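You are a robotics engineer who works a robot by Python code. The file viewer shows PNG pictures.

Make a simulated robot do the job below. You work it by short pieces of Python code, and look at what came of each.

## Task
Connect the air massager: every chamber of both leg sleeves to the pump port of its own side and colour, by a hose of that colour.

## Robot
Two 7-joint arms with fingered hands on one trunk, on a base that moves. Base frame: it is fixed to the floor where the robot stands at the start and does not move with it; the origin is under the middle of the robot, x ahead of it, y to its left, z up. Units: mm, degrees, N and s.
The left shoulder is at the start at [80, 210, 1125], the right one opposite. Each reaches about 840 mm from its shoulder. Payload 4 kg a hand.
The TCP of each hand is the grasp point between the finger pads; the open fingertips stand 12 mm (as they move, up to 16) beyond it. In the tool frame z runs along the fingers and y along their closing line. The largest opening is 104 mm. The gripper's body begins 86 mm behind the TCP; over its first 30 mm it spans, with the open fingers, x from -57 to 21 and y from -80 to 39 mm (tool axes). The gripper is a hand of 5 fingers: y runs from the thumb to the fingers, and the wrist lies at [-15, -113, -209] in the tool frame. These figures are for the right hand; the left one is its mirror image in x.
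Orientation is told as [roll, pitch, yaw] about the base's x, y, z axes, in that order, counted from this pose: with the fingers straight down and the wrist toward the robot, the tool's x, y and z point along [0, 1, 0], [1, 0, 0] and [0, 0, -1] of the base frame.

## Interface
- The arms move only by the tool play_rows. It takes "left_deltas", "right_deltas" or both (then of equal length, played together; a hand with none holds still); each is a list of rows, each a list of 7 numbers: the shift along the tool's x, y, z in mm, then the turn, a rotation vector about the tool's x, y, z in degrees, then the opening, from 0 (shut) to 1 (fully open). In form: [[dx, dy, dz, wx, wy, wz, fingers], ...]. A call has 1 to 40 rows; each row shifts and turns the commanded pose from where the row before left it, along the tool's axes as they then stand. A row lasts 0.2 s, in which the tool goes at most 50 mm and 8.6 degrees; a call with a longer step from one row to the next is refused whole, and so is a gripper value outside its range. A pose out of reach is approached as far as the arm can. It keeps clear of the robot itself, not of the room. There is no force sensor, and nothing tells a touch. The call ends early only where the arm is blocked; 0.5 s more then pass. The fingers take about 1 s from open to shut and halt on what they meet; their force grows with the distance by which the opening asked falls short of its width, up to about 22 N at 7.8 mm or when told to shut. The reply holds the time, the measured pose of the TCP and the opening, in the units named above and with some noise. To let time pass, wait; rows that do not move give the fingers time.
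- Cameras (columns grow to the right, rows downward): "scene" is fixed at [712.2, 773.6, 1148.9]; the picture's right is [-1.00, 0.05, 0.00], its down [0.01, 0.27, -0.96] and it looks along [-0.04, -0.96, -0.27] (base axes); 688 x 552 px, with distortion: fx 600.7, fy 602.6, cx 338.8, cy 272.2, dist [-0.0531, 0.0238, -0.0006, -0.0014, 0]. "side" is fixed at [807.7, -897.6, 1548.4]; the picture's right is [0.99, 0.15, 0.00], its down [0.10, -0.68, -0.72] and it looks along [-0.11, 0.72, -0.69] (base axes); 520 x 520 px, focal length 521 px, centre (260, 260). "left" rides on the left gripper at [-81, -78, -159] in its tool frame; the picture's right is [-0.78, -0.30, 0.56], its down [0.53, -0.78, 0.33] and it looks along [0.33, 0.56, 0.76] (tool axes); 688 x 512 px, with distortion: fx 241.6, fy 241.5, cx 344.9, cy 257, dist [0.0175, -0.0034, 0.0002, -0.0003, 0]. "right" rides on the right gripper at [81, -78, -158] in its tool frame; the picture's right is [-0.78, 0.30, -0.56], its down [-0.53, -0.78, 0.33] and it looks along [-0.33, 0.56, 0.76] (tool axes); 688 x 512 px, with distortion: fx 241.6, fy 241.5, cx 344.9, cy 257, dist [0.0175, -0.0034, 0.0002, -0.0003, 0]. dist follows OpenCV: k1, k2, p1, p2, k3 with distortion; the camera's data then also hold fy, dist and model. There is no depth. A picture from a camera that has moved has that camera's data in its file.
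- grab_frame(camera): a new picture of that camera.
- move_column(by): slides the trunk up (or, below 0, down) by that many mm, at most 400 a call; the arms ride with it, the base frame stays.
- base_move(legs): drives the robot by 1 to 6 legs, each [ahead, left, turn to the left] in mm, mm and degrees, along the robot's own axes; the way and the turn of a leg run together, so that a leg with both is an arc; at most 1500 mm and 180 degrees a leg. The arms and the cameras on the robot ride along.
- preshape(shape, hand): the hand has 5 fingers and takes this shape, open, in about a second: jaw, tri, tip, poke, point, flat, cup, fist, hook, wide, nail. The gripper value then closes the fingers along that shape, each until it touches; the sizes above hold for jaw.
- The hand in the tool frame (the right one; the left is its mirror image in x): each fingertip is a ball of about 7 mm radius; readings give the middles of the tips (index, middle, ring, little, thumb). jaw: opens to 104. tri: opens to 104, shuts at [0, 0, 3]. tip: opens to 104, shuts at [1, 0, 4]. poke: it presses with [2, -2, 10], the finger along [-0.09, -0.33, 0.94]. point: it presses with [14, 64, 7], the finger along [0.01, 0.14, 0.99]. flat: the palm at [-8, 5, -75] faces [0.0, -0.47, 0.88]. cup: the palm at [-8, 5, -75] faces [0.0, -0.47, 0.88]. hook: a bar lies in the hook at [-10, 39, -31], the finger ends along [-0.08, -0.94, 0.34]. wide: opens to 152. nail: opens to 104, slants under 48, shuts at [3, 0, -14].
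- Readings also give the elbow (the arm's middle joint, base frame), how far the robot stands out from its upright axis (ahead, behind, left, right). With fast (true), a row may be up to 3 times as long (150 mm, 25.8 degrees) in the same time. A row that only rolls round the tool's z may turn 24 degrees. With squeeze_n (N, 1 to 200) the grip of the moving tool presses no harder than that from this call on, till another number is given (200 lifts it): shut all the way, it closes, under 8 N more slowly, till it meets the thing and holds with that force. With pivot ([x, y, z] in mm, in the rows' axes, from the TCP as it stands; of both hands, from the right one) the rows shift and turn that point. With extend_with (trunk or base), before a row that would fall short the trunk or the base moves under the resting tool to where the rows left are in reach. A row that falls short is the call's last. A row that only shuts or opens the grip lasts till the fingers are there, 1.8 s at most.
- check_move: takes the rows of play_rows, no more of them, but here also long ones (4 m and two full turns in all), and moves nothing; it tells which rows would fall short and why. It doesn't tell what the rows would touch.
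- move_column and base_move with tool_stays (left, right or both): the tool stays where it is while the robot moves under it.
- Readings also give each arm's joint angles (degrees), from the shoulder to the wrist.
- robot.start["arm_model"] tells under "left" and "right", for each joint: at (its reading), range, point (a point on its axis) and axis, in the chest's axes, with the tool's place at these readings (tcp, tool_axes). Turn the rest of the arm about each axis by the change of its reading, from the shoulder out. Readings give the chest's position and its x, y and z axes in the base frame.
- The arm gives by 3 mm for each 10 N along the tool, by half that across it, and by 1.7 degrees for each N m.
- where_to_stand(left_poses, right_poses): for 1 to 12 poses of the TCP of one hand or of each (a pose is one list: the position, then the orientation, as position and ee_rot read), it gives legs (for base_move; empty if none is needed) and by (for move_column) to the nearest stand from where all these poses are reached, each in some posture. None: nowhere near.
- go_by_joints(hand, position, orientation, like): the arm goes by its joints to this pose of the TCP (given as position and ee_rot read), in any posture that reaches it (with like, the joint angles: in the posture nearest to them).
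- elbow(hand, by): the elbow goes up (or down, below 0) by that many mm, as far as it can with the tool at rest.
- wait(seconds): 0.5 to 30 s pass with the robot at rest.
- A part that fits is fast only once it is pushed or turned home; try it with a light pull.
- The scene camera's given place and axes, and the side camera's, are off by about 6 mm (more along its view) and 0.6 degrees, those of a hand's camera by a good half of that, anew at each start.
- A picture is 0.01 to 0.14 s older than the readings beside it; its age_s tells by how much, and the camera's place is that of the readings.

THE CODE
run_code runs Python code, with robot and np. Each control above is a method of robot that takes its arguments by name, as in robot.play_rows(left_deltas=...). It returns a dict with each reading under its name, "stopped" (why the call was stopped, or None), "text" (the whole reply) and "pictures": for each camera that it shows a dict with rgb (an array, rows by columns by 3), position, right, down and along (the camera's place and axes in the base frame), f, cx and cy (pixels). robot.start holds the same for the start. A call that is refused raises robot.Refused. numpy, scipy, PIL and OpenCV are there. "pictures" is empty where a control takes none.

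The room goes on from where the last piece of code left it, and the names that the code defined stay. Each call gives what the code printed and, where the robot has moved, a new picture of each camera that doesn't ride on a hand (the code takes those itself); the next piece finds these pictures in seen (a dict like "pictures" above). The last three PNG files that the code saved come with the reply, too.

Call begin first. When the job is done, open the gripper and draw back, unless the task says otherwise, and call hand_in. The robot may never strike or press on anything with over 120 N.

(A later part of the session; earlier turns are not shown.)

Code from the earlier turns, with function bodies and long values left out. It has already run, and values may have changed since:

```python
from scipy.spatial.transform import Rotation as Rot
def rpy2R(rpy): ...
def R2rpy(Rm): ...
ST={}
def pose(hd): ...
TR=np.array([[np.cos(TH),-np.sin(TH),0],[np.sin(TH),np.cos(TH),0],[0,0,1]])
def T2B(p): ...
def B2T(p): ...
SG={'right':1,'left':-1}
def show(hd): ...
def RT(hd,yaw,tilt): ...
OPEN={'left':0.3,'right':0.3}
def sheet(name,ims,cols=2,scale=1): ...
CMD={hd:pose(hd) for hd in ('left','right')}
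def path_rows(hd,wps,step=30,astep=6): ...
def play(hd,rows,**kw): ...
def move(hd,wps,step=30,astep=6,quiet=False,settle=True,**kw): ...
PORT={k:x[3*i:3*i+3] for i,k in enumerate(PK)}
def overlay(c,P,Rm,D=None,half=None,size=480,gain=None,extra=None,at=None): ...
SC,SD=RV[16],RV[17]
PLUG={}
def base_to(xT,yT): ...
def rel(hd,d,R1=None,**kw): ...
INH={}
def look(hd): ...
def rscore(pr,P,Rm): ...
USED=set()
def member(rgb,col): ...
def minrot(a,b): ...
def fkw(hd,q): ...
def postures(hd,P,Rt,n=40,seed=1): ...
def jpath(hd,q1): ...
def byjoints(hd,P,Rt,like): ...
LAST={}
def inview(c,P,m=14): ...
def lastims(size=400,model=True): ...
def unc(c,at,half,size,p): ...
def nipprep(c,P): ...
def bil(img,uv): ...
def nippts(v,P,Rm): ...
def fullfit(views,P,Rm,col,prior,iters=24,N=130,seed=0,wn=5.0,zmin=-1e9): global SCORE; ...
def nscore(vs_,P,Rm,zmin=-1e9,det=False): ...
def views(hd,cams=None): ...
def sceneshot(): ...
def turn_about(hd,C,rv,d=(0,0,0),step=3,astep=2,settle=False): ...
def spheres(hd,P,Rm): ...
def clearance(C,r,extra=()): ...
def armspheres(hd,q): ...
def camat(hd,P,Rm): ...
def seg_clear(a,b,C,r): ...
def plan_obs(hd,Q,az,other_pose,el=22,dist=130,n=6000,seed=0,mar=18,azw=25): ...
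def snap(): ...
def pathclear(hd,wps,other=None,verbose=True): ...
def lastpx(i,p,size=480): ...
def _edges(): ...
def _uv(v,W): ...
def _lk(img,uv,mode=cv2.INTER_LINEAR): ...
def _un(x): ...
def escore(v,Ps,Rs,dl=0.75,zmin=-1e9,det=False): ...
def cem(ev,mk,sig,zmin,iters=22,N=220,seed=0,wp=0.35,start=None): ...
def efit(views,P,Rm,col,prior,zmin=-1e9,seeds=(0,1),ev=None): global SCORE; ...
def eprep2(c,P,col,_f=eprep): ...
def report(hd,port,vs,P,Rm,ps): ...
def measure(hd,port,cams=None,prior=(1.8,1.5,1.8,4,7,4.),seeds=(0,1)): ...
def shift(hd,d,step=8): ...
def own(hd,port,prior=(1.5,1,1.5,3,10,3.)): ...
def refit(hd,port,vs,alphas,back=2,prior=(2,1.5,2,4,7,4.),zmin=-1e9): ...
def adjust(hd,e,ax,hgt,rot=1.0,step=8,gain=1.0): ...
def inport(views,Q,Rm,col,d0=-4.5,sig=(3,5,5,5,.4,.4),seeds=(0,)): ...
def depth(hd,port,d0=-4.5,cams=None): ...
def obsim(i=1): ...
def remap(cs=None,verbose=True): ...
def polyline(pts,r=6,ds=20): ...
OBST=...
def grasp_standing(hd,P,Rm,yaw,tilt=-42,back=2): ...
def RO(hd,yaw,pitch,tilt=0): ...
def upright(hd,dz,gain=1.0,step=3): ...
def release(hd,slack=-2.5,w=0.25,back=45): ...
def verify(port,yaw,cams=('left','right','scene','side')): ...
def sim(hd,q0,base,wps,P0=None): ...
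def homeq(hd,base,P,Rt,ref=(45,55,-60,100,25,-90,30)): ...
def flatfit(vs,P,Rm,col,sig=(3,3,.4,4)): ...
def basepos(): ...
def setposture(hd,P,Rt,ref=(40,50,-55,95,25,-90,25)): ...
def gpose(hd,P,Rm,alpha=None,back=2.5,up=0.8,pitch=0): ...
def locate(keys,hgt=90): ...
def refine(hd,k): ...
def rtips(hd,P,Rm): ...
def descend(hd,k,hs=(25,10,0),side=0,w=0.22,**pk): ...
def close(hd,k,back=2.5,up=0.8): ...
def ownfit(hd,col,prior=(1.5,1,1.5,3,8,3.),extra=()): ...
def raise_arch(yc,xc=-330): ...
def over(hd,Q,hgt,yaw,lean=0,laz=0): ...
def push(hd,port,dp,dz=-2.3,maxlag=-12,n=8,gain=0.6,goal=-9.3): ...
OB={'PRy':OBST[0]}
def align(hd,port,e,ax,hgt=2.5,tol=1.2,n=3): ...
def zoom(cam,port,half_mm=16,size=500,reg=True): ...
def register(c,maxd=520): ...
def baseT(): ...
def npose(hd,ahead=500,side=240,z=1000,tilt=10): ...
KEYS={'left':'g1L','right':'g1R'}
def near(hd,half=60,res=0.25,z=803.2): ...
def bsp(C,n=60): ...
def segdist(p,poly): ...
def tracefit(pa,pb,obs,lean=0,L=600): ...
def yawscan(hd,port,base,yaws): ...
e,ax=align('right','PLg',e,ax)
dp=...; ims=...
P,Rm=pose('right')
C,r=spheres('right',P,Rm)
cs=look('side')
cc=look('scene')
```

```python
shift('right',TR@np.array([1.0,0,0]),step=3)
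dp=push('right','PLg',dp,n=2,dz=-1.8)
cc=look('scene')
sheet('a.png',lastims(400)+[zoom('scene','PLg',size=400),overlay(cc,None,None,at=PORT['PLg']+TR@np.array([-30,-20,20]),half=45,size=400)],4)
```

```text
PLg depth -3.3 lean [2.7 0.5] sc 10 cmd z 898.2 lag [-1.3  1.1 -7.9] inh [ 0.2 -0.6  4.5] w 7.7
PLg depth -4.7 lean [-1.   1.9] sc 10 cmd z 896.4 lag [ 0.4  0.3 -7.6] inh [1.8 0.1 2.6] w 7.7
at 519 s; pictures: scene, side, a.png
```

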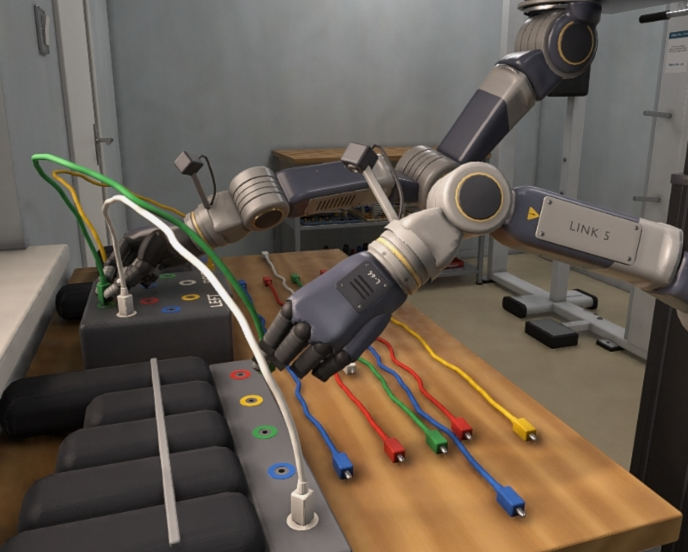

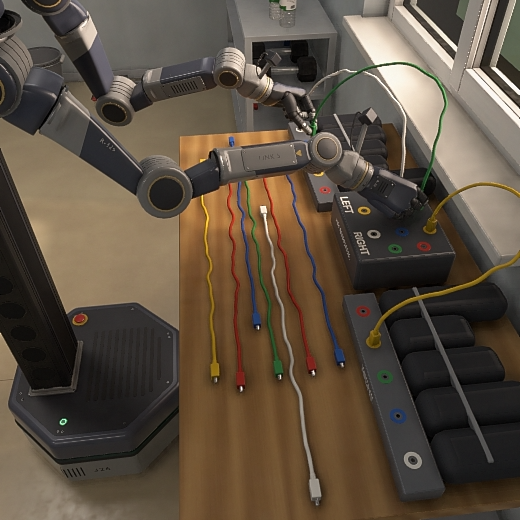

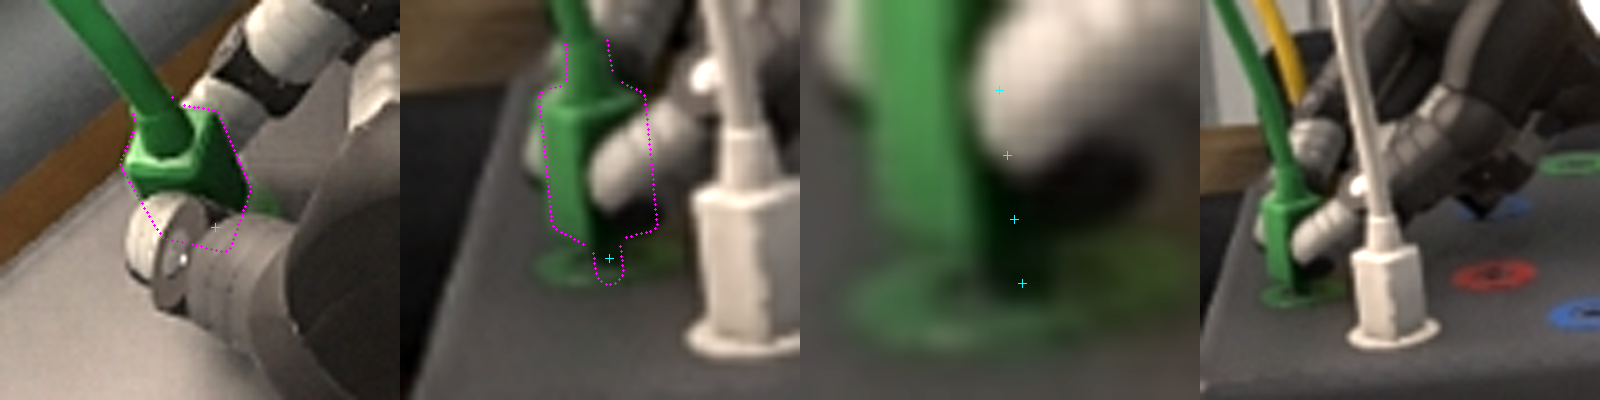

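```python
def pivot(hd,dt,dz=0):
    P,Rm=CMD[hd]; t=np.array(ST[hd+'_fingertips']); G=P+Rm@((t[0]+t[4])/2)
    dR=Rot.from_rotvec(np.radians(-SG[hd]*dt)*Rm[:,1]).as_matrix()
    play(hd,path_rows(hd,[(G+dR@(P-G)+[0,0,dz],dR@Rm)],3,2)+[[0,0,0,0,0,0,OPEN[hd]]]*2)
def alpha(hd): n=INH[hd][1][:,2]; return np.degrees(np.arctan2(n[2],-SG[hd]*n[0]))
print(alpha('right'))
pivot('right',9,dz=2)
dp=depth('right','PLg',d0=-4.5); print(alpha('right')); show('right')
cc=look('scene')
sheet('a.png',lastims(400)+[zoom('scene','PLg',size=400),overlay(cc,None,None,at=PORT['PLg']+TR@np.array([-30,-20,20]),half=45,size=400)],4)
```

```text
39.478020685961155
PLg depth -4.7 lean [-0.2  3.5] sc 8 cmd z 898.9 lag [-0.2  0.2 -6.5] inh [ 1.3 -0.7  4. ] w 8.0
46.89898741734166
right T [ 57.36  34.99 905.4 ] rpy [ 41.4  -3.6 -43.4] w 8.0 q [ -2.  54. -21.  34. -24. -43. 105.] elb [-427.  -23. 1045.]
at 520 s; pictures: scene, side, a.png
```

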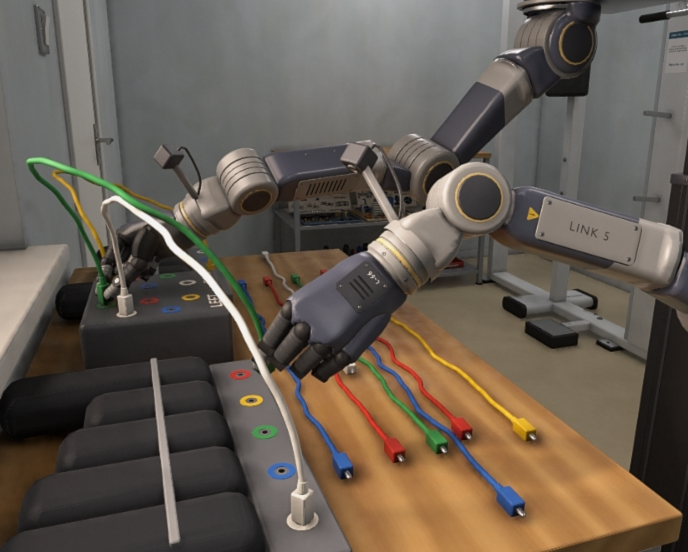

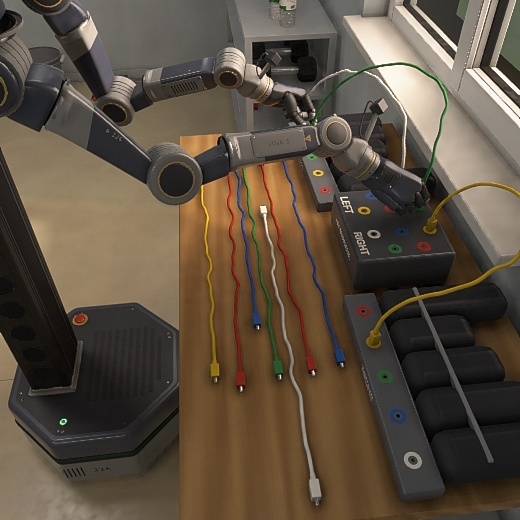

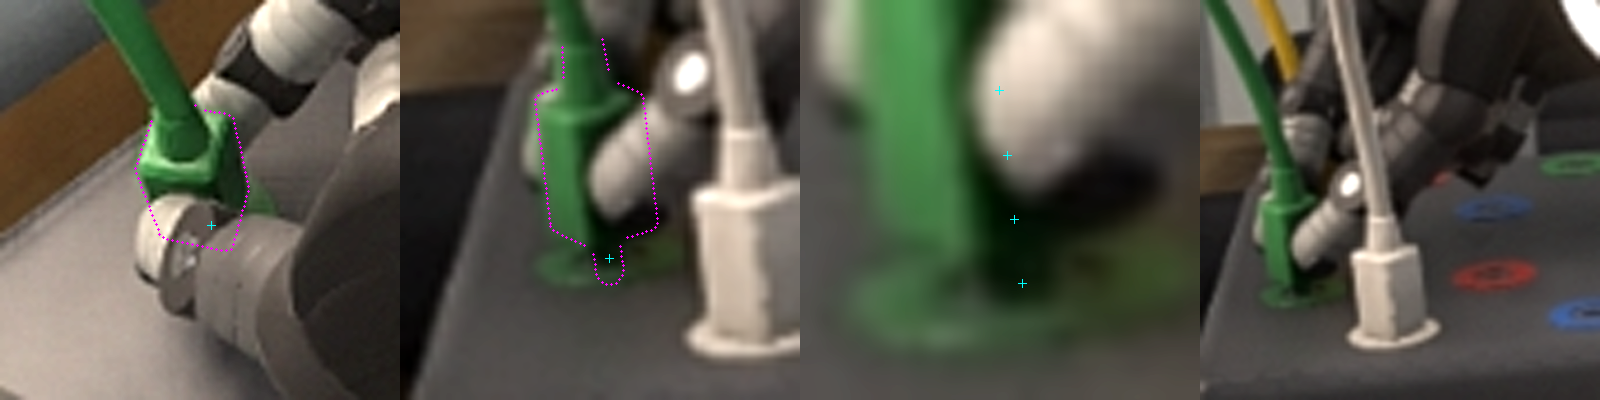

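```python
dp=push('right','PLg',dp,dz=-2,gain=0.4,maxlag=-13)
cc=look('scene')
sheet('a.png',lastims(400)+[zoom('scene','PLg',size=400),overlay(cc,None,None,at=PORT['PLg']+TR@np.array([-30,-20,20]),half=45,size=400)],4)
```

```text
PLg depth -4.7 lean [1.9 2.2] sc 7 cmd z 896.9 lag [-2.5 -1.1 -7.2] inh [0.9 0.3 0.3] w 8.0
PLg depth -4.6 lean [3.7 1.9] sc 7 cmd z 894.9 lag [-2.8 -1.3 -8.9] inh [0.9 0.1 1.9] w 8.0
PLg depth -6.0 lean [0.4 3.9] sc 7 cmd z 892.9 lag [ -1.9  -2.3 -11.6] inh [-0.1  1.9  2.5] w 8.1
PLg depth -10.0 lean [1.3 2.7] sc 6 cmd z 890.9 lag [-1.2 -1.2 -9.9] inh [-0.4  0.8  4.3] w 8.1
at 525 s; pictures: scene, side, a.png
```

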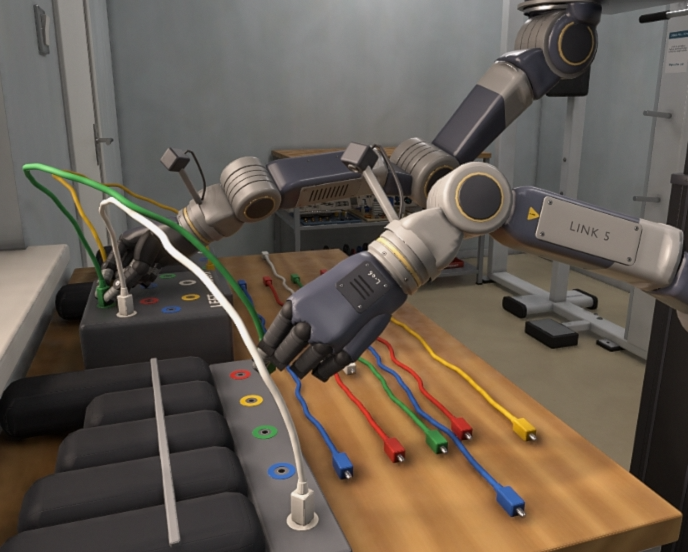

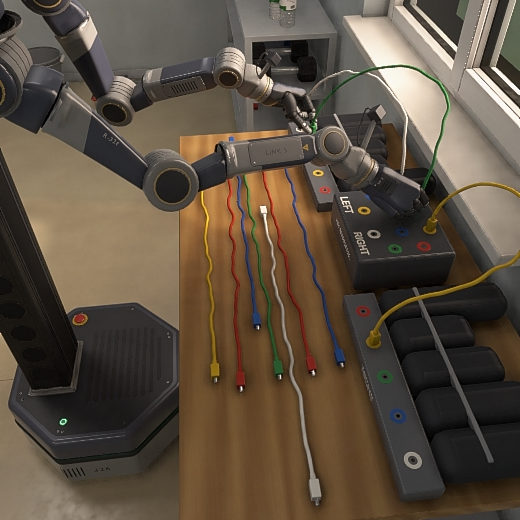

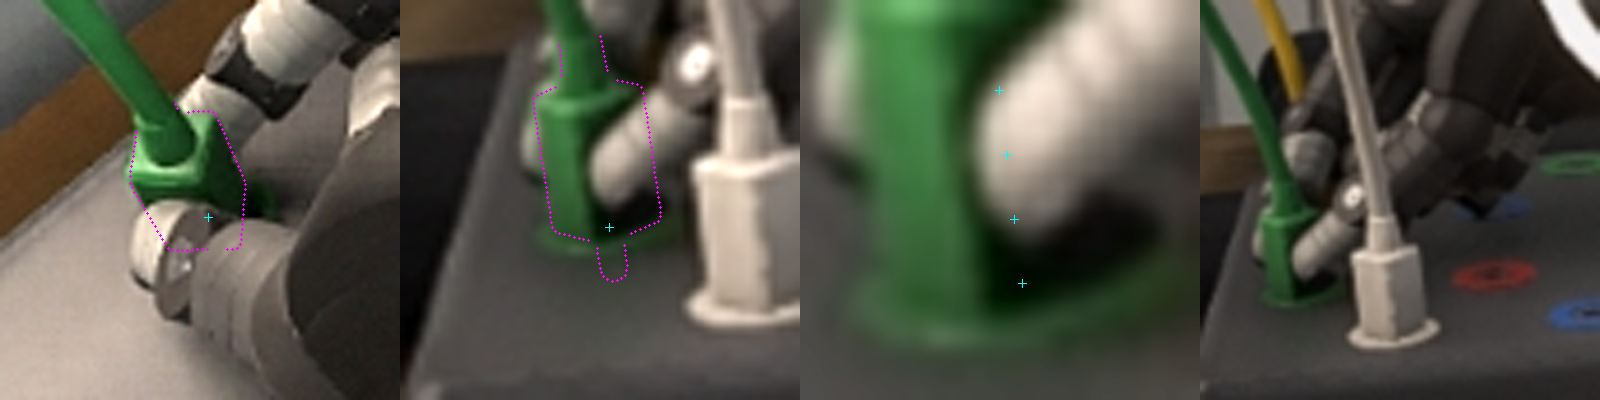

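```python
release('right'); USED.add('PLg')
ims=verify('PLg',-58,('right','scene','side'))
rel('right',TR@np.array([-80,-30,40]))
OB['PLg']=polyline([(61,36,890),(65,40,930),(110,90,1030),(110,170,1100),(20,260,1085),(-60,310,1010),(-102,329,900)],r=15); OBST[:]=list(OB.values())
g=plan_obs('right',PORT['SLg'],-135,over('left',PORT['SLg'],0,45),el=25,dist=140,azw=20)
for P,Rm,info,q in g: pathclear('right',[(T2B((-170,0,1000)),None),(P,Rm)])
sheet('a.png',ims,3)
```

```text
PLg depth -10.1 lean [0.4 1.2] sc 12
obs [-35. 274. 927.] [  8. -67.  33.] (-138, 26, 182, 19) [-22.  43.  24.  25. -56.  47.  39.]
obs [-29. 248. 923.] [-43. -40.  65.] (-141, 27, 177, 24) [-12.  35. -15.  52. -70.   8.  46.]
obs [-68. 253. 959.] [  0. -77.  40.] (-140, 22, 212, 32) [-25.  35.  29.  37. -53.  55.  38.]
obs [-70. 234. 946.] [-25. -62.  64.] (-135, 22, 235, 42) [ -7.  29.  -8.  52. -52.  36.  45.]
 clearance (19, 2, array([-35., 274., 927.])) joint margin 0 q2min 11 q end [   1.   55.  -95.   27. -113.  -48.  172.]
 clearance (24, 1, array([-29., 248., 923.])) joint margin 37 q2min 15 q end [-15.  34.  -9.  52. -76.   9.  50.]
 clearance (32, 0, array([-68., 253., 959.])) joint margin 0 q2min 8 q end [   9.   51.  -93.   37. -118.  -56.  172.]
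 clearance (42, 1, array([-70., 234., 946.])) joint margin 37 q2min 9 q end [-13.  29.   3.  52. -60.  38.  48.]
at 532 s; pictures: scene, side, a.png
```

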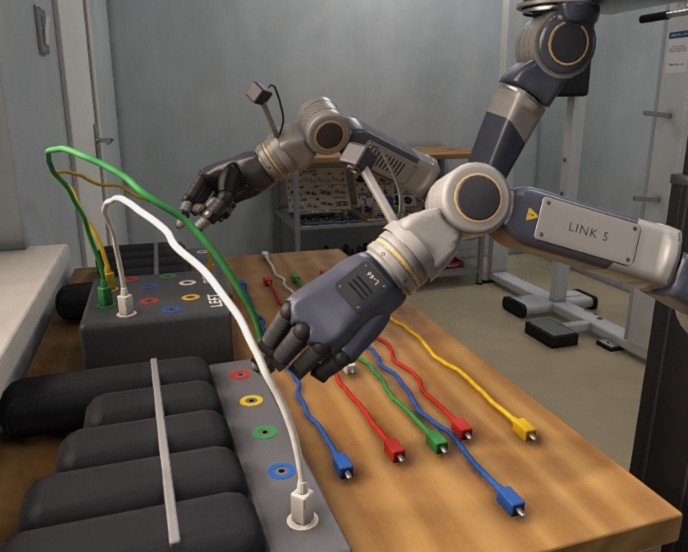

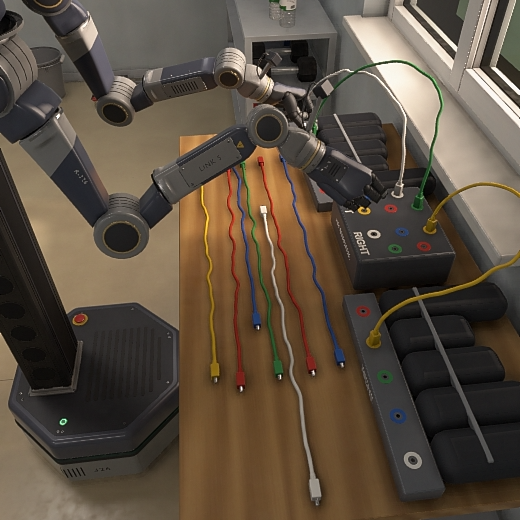

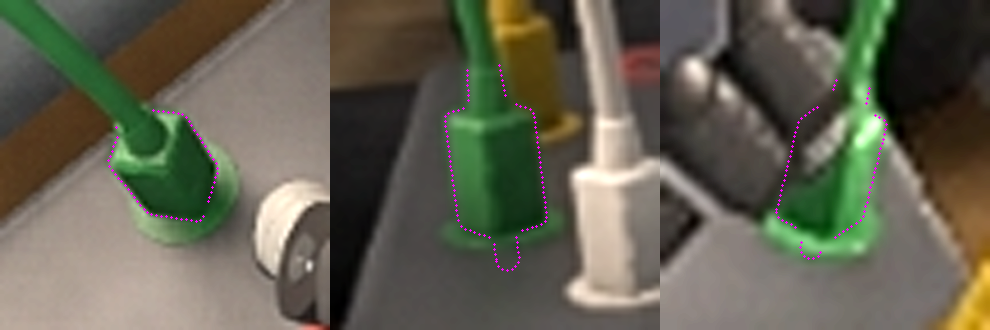

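```python
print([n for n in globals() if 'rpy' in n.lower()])
ROBS=TR@rpy2R([-45,-34,54])
print(R2rpy(TR.T@ROBS))
Pob=T2B((-95,175,950))
pathclear('right',[(T2B((-170,30,1010)),None),(Pob,ROBS)],other=over('left',PORT['SLg'],0,45))
pathclear('right',[(T2B((-170,30,1010)),None),(Pob,ROBS)])
```

```text
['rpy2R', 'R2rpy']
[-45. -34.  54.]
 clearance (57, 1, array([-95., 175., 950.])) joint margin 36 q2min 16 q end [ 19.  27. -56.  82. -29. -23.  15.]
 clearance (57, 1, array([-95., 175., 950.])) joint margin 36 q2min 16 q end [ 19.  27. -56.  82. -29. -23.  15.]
at 532 s; pictures: none, as the robot has not moved
```

```python
Pob=T2B((-85,190,945))
move('right',[(T2B((-170,30,1010)),None),(Pob,ROBS)],step=35,astep=7,quiet=True)
LAST['cams']=('left','right','scene')
vs=views('left'); e,ax=refit('left','SLg',vs,(28,37,46))
ims=lastims(400)
sheet('a.png',ims+lastims(400,False),3)
```

```text
[(2, 46), (2, 37), (0, 28)]
SLg tip [-4.  -0.3 54.6] lean [ 1.2 -1.3] | inh [-1.7 -0.4  3. ] al 46 sc 2 sp 0.0 w 8.2 lag [-0.3  1.7  1.9]
at 537 s; pictures: scene, side, a.png
```

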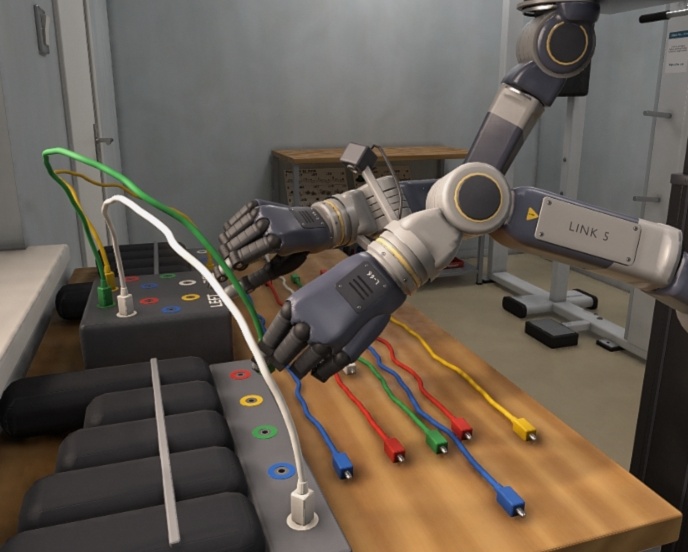

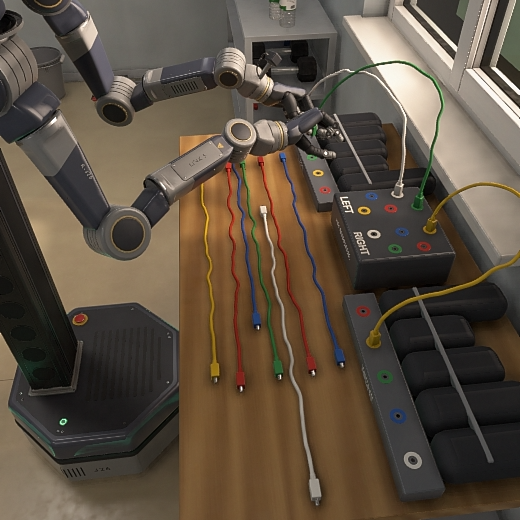

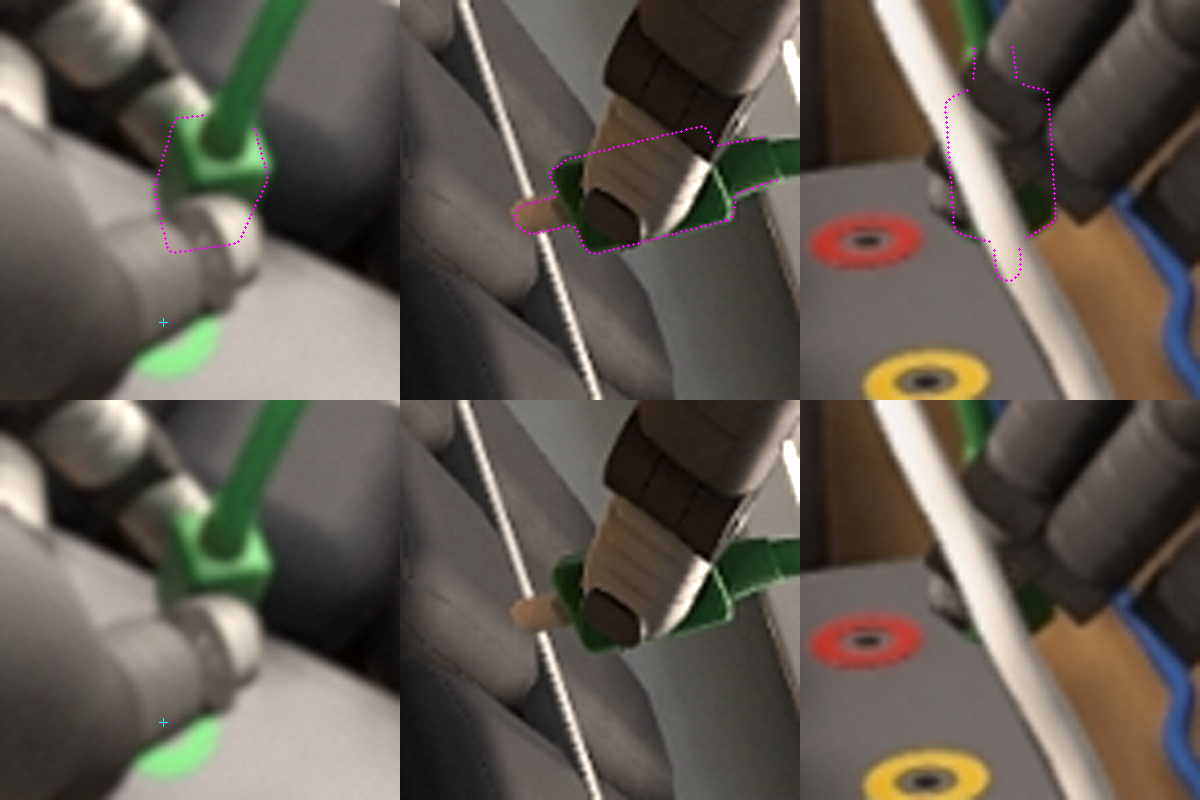

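```python
adjust('left',e,ax,12,step=12); e,ax=measure('left','SLg')
e,ax=align('left','SLg',e,ax)
print([(c['hand'],c.get('reg')) for c in LAST['views']])
sheet('a.png',lastims(400)+[zoom('scene','SLg',size=400),zoom('right','SLg',size=400)],3)
```

```text
SLg tip [ 0.6 -0.7 12.3] lean [2.8 1.3] | inh [-2.2 -0.1  6.2] al 45 sc 6 sp 0.0 w 8.2 lag [-0.3  0.5  0.9]
SLg tip [-1.  -0.1  2.6] lean [2.2 1.1] | inh [-2.6  0.8  3.3] al 44 sc 15 sp 0.4 w 8.2 lag [-0.2  2.6  2.2]
[('left', (['SLy', 'SLr'], 0.01)), ('right', (['SLy', 'SLr', 'PLr'], 0.02)), ('scene', None)]
at 539 s; pictures: scene, side, a.png
```

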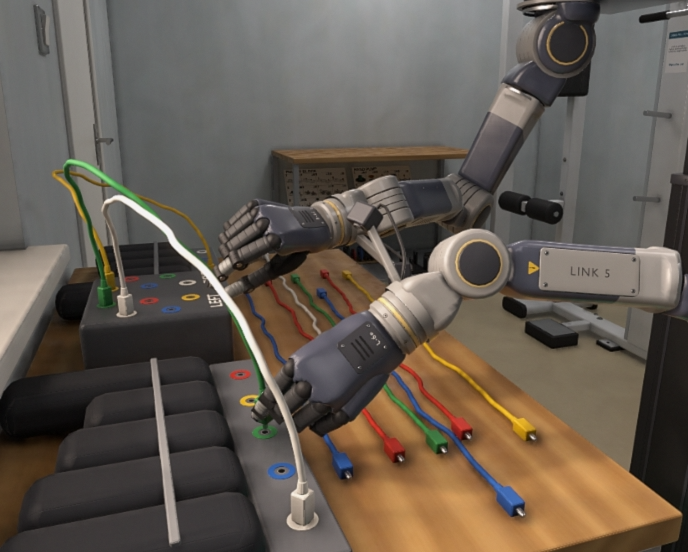

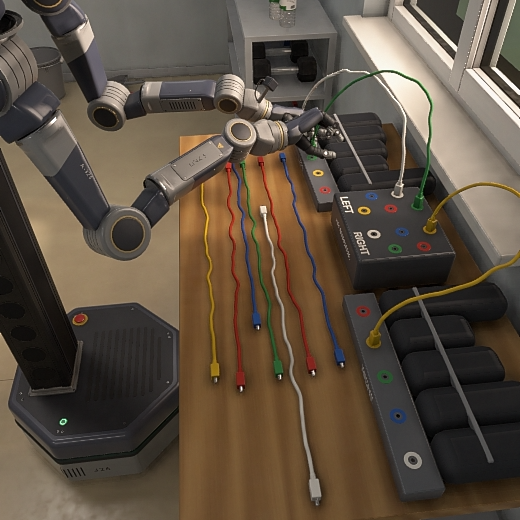

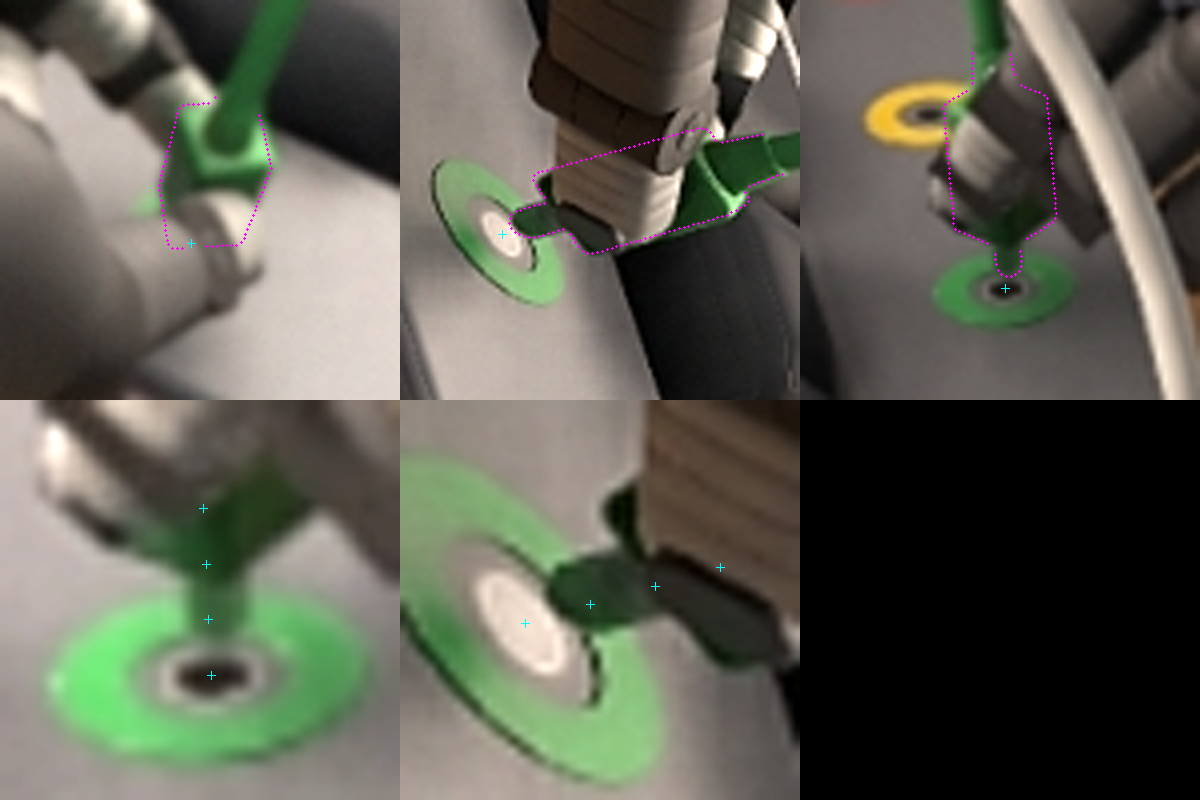

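```python
def enter(hd,port,e,ax,d=-4.0):
    adjust(hd,e,ax,1.5,rot=0.5,gain=0.8,step=3); shift(hd,(0,0,d-1.5),step=3)
    return depth(hd,port,d0=-3)
dp=enter('left','SLg',e,ax)
ims=[zoom('scene','SLg',size=400),zoom('right','SLg',size=400)]
if dp<-2: dp=push('left','SLg',dp,gain=0.5)
sheet('a.png',lastims(400)+ims,3)
```

```text
SLg depth -2.0 lean [0.8 0.7] sc 14 cmd z 852.4 lag [-0.9  0.9 -1.1] inh [-1.3 -1.2  5.8] w 8.2
SLg depth -3.3 lean [0.3 2. ] sc 11 cmd z 850.1 lag [ 0.   0.6 -3.3] inh [-0.7  0.4  5.8] w 8.2
SLg depth -4.7 lean [-0.3  0.1] sc 9 cmd z 847.9 lag [-0.2  1.3 -2.6] inh [-2.6 -0.3  4.1] w 8.2
SLg depth -4.7 lean [1.5 0.1] sc 7 cmd z 845.6 lag [-1.1  0.7 -4.6] inh [-2.  -1.1  4.1] w 8.3
SLg depth -5.9 lean [-0.3 -1.1] sc 5 cmd z 843.2 lag [ 0.1  0.4 -7.1] inh [-2.6 -1.2  6.9] w 8.3
SLg depth -6.1 lean [-0.2  0.1] sc 6 cmd z 840.9 lag [-1.   1.1 -7.1] inh [-0.8 -0.7  3.2] w 8.2
SLg depth -11.0 lean [ 0.  -0.7] sc 6 cmd z 838.6 lag [-0.3  1.5 -5.9] inh [-2.2  0.4  4.3] w 8.2
at 545 s; pictures: scene, side, a.png
```

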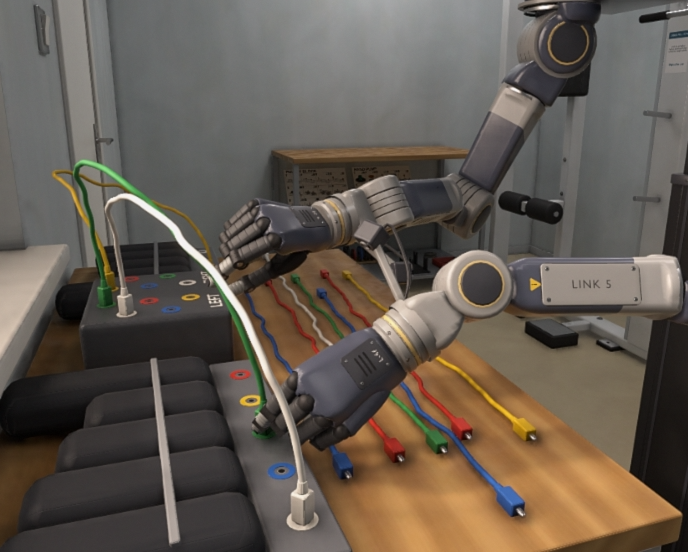

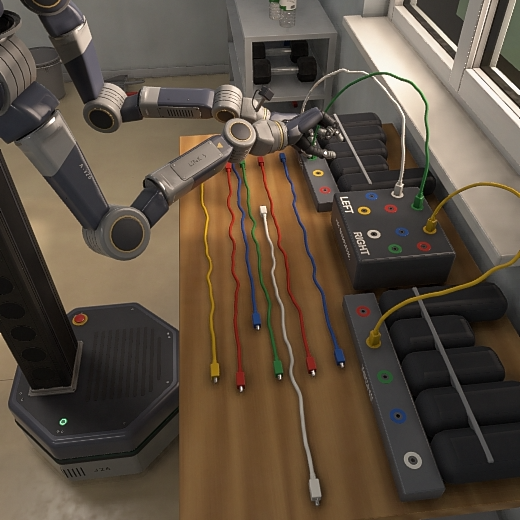

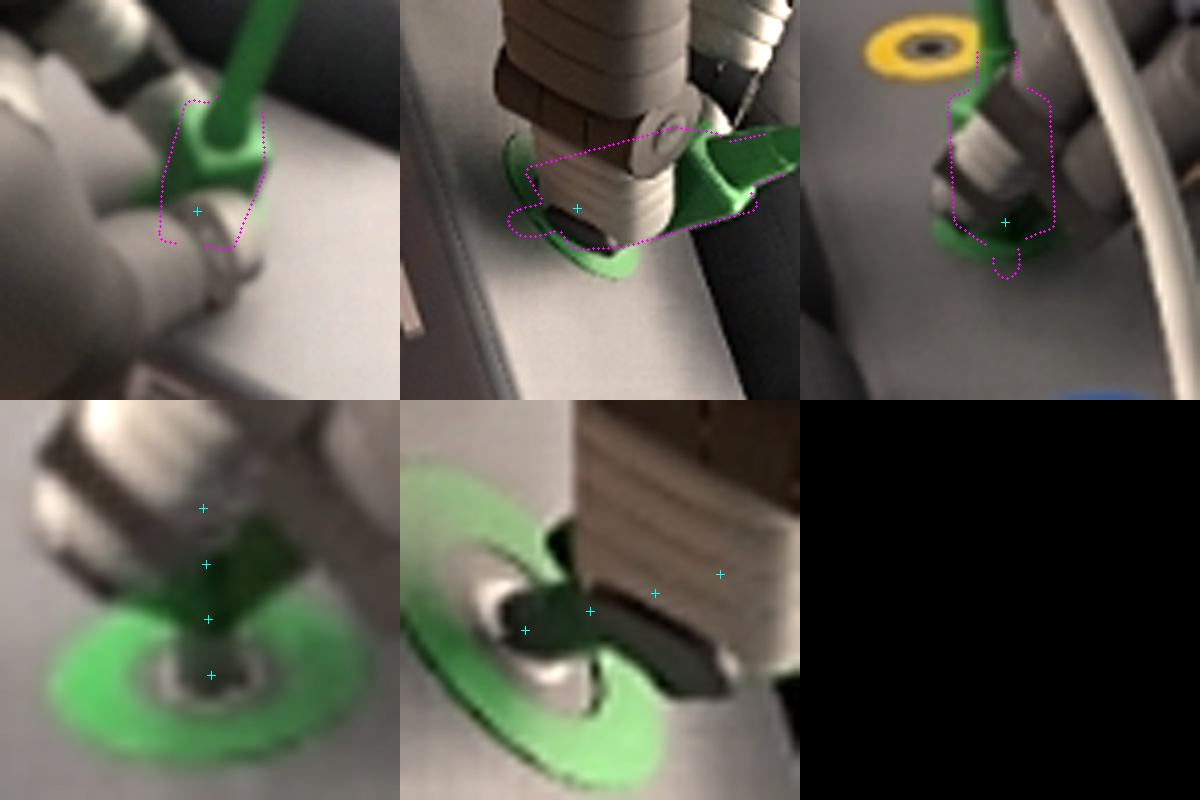

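```python
upright('left',-1.5,0.3)
release('left'); USED.add('SLg')
ims=verify('SLg',45,('left','right','scene'))
wr=[(T2B((-190,30,1000)),RT('right',-40,-20)),npose('right',ahead=480)]
pathclear('right',wr); move('right',wr,step=35,astep=7,quiet=True)
wl=[(CMD['left'][0]+TR@np.array([-90,0,70]),None),npose('left',ahead=480)]
pathclear('left',wl); move('left',wl,step=35,astep=7,quiet=True)
ims+=verify('PLg',-58,('scene','side'))+verify('SLw',40,('scene',))
remap(); show('left'); show('right')
sheet('a.png',ims,3)
```

```text
SLg depth -9.9 lean [ 0.8 -0.2] sc 25
 clearance (55, 1, array([-92., 179., 949.])) joint margin 11 q2min 25 q end [  30.   31.  -31.  115.    5. -104.    3.]
 clearance (35, 0, array([-157.,  363.,  896.])) joint margin 11 q2min -2 q end [  31.   34.  -39.  114.    7. -104.    9.]
PLg depth -9.9 lean [1.2 0.3] sc 11
SLw depth -10.3 lean [-0.6 -0.7] sc 3
SL 4 shift [0.9 0. ] turn -0.34; SR 4 shift [-0.  0.] turn 0.01; P 9 shift [-0.  -0.1] turn 0.02; 
left T [-256.76  421.04  999.8 ] rpy [10.2  0.  14.6] w 25.9 q [  32.   33.  -39.  115.    7. -104.    8.] elb [-543.  485.  979.]
right T [-257.03  -58.39 1002.7 ] rpy [-10.1   0.   14.7] w 24.9 q [  30.   30.  -32.  116.    5. -105.    4.] elb [-543.  -99.  969.]
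at 559 s; pictures: scene, side, a.png
```

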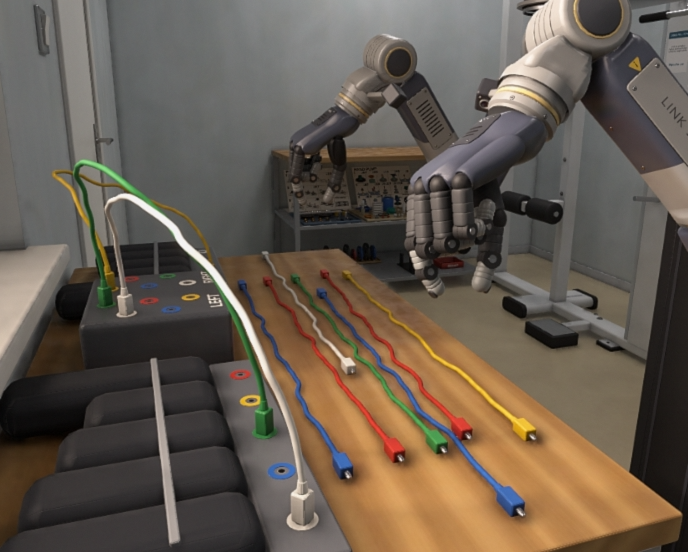

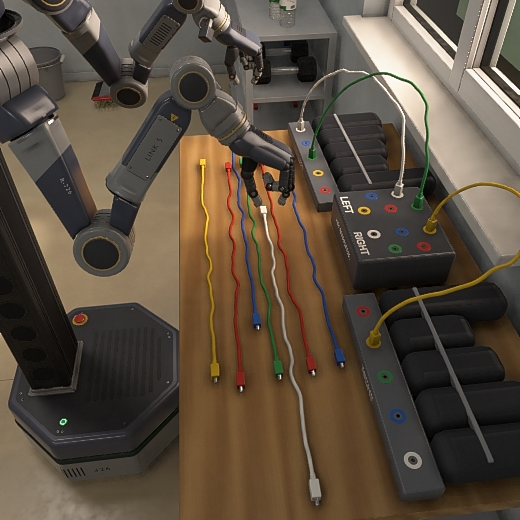

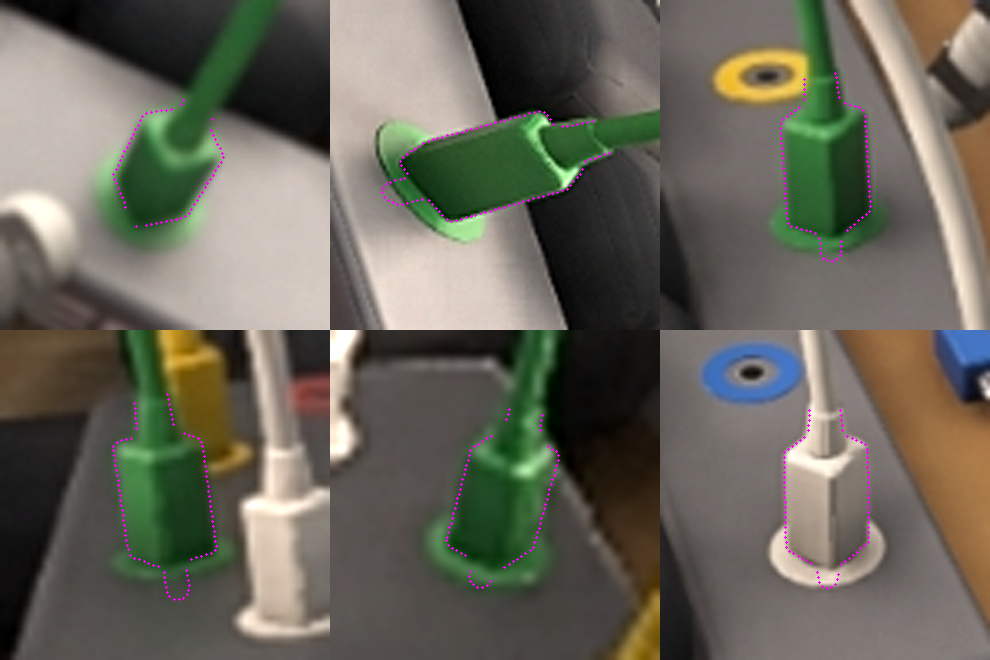

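```python
X=tracefit('PLg','SLg',[(SC,[(103,275),(96,240),(85,205),(77,170),(82,163),(105,168),(140,195),(175,228),(235,310),(252,360),(262,400)]),(SD,[(420,190),(427,150),(428,110),(415,88),(385,73),(360,76),(335,95),(318,125),(313,145)])])
OB['PLg']=polyline(np.vstack([B2T(PORT['PLg']),X,B2T(PORT['SLg'])]),r=8); OBST[:]=list(OB.values())
def prepick(name,bx=-800):
    global KEYS
    KEYS={'left':name+'L','right':name+'R'}
    yc=(B2T(PLUG[name+'L'][0])[1]+B2T(PLUG[name+'R'][0])[1])/2
    base_to(bx,yc)
    for hd,k in KEYS.items():
        P,Rt=gpose(hd,*PLUG[k],alpha=25); P2,R2=gpose(hd,*PLUG[k])
        pathclear(hd,[(P+[0,0,90],Rt),(P2+[0,0,25],R2)])
    ims=locate(KEYS)
    sheet('a.png',ims+[near('left'),near('right')],2)
    return yc
yc=prepick('r1',-810)
```

```text
cost 4.7 [[61.0, 36.0, 912.0], [65.0, 61.0, 1001.0], [70.0, 105.0, 1058.0], [55.0, 164.0, 1086.0], [22.0, 235.0, 1082.0], [-20.0, 292.0, 1050.0], [-67.0, 319.0, 988.0], [-99.0, 329.0, 885.0]]
base [-812.23   48.29    0.  ] 15.8 chest z 1237.7
 clearance (16, 0, array([-227.,  358.,  835.])) joint margin 15 q2min 32 q end [ 24.  32. -55.  67. -32. -73.  20.]
 clearance (16, 0, array([-213., -265.,  835.])) joint margin 15 q2min 29 q end [ 25.  29. -47.  68. -36. -66.  13.]
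r1L [-227.5  363.1  807. ] moved [ 0.  -0.4 -0. ] dir 90.9 sc 6
r1R [-214.  -270.6  807. ] moved [-0.7 -0.1 -0. ] dir -87.6 sc 4
at 564 s; pictures: scene, side, a.png
```

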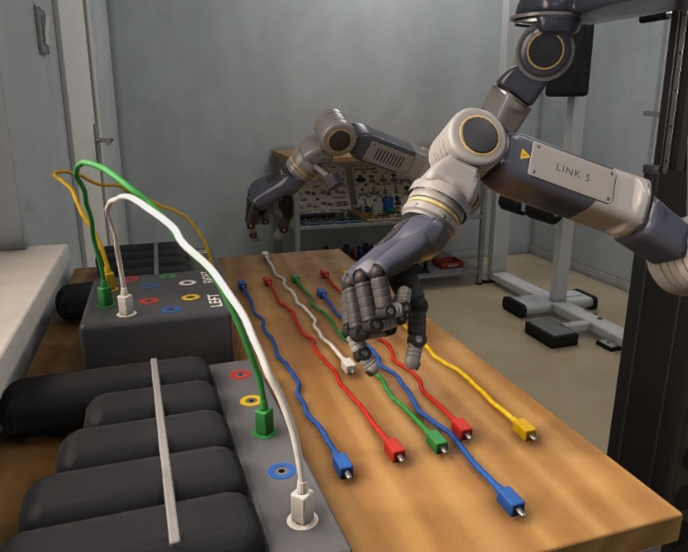

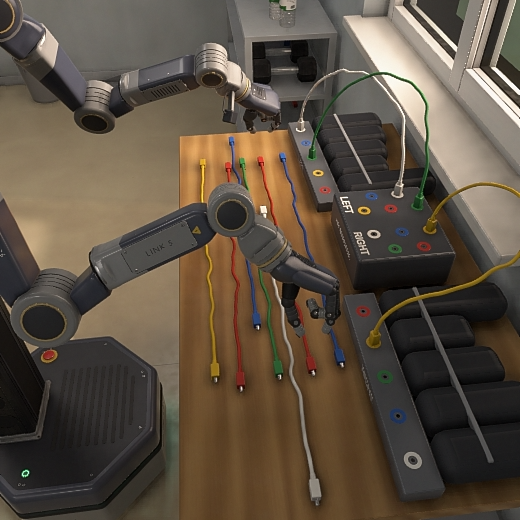

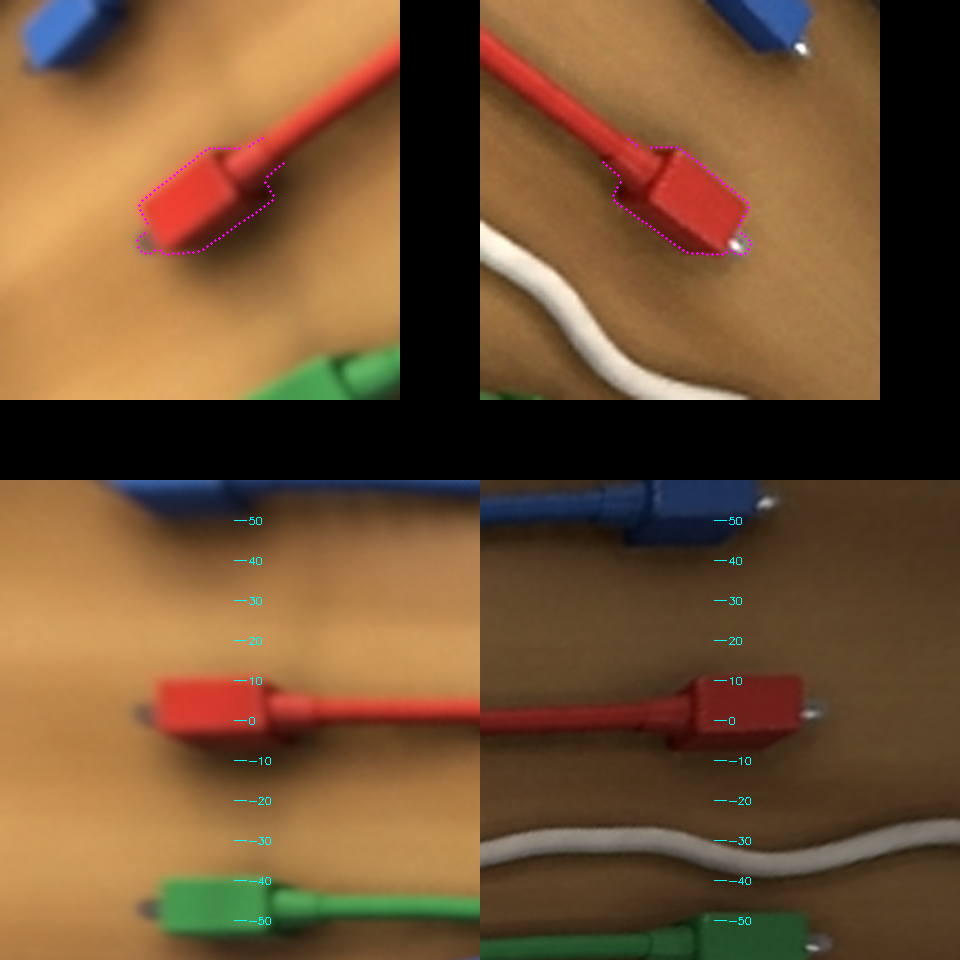

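```python
ims=[descend('left','r1L'),descend('right','r1R')]
sheet('a.png',ims,2)
```

```text
r1L tips (along,side,up) [[-3.6, 20.4, 0.3], [-3.8, -18.9, 1.0]] sc 3 q [ 24.  31. -56.  64. -34. -70.  22.]
r1R tips (along,side,up) [[-2.8, 19.7, 1.3], [-3.0, -17.7, 3.3]] sc -0 q [ 24.  28. -47.  64. -38. -63.  17.]
at 572 s; pictures: scene, side, a.png
```

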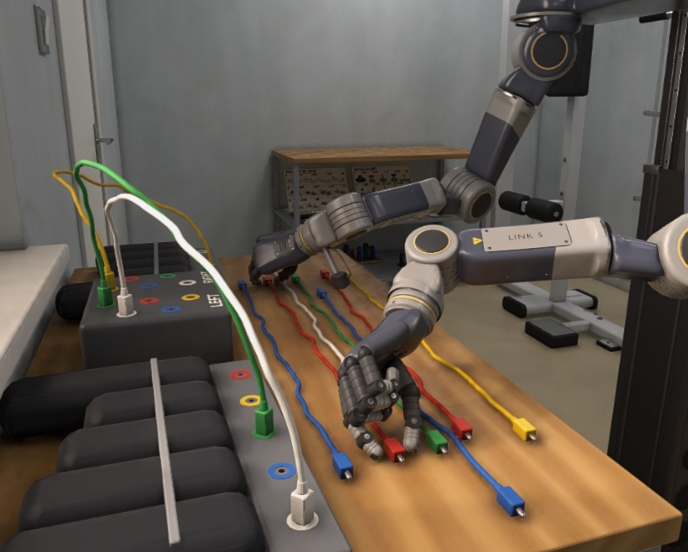

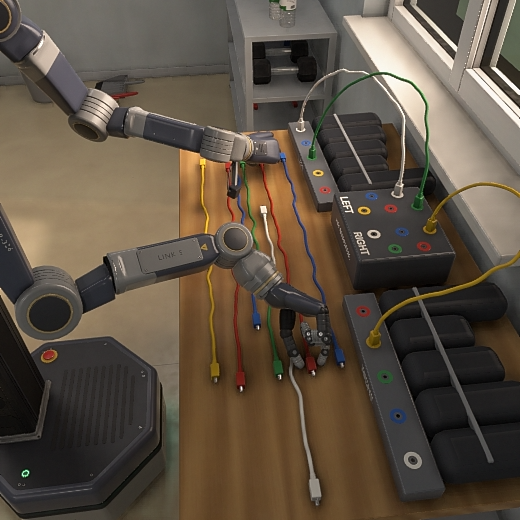

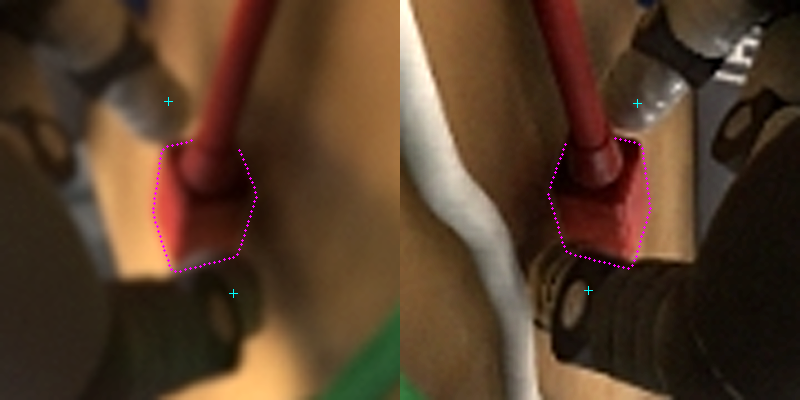

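```python
close('left','r1L'); close('right','r1R')
ims=ownfit('left','r',extra=('scene',))+ownfit('right','r',extra=('side',))
assert 5<ST['left_width']<11 and 2<ST['right_width']<11
raise_arch(yc,-300)
ims+=ownfit('left','r')+ownfit('right','r')
yawscan('left','PRr',(-737,-170),(40,50,60,65,70,80))
yawscan('right','SRr',(-737,-170),(-40,-50,-60,-70,-80,-90))
sheet('a.png',ims,4)
```

```text
r1L w 9.1 [-0.9, 9.3, 4.1] [1.0, -11.9, 1.6]
r1R w 13.0 [1.2, 12.8, 2.9] [0.0, -10.5, 2.6]
left inh [ 0.  -2.   6.1] al 49 side -5 lean [  5. -85.] sc 4 w 9.1
right inh [-0.2  0.4  6.6] al 51 side 2 lean [-4. 86.] sc 6 w 13.0
Traceback (most recent call last):
  File "code140", line 3, in <module>
    assert 5<ST['left_width']<11 and 2<ST['right_width']<11
           ^^^^^^^^^^^^^^^^^^^^^^^^^^^^^^^^^^^^^^^^^^^^^^^^
AssertionError
at 578 s; pictures: scene, side
```

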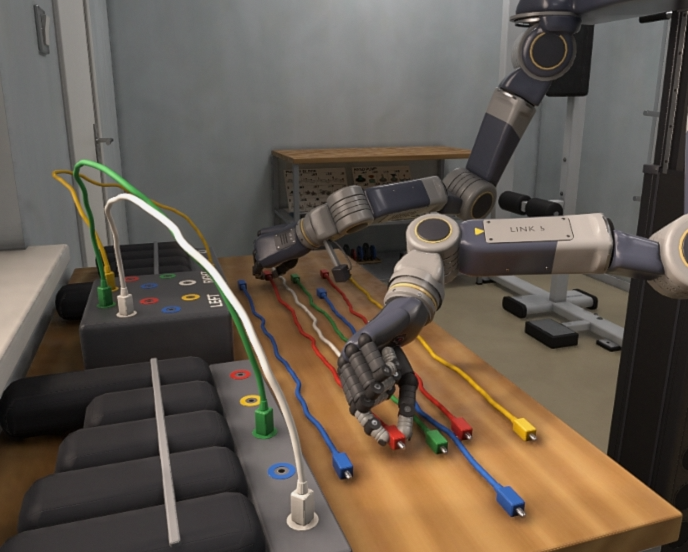

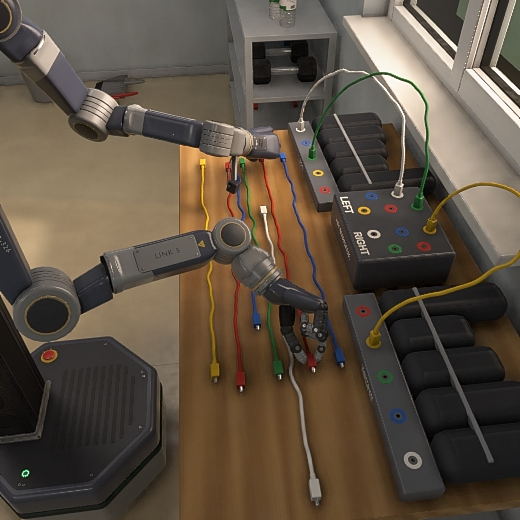

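```python
sheet('a.png',ims,4)
```

```text
at 578 s; pictures: a.png
```

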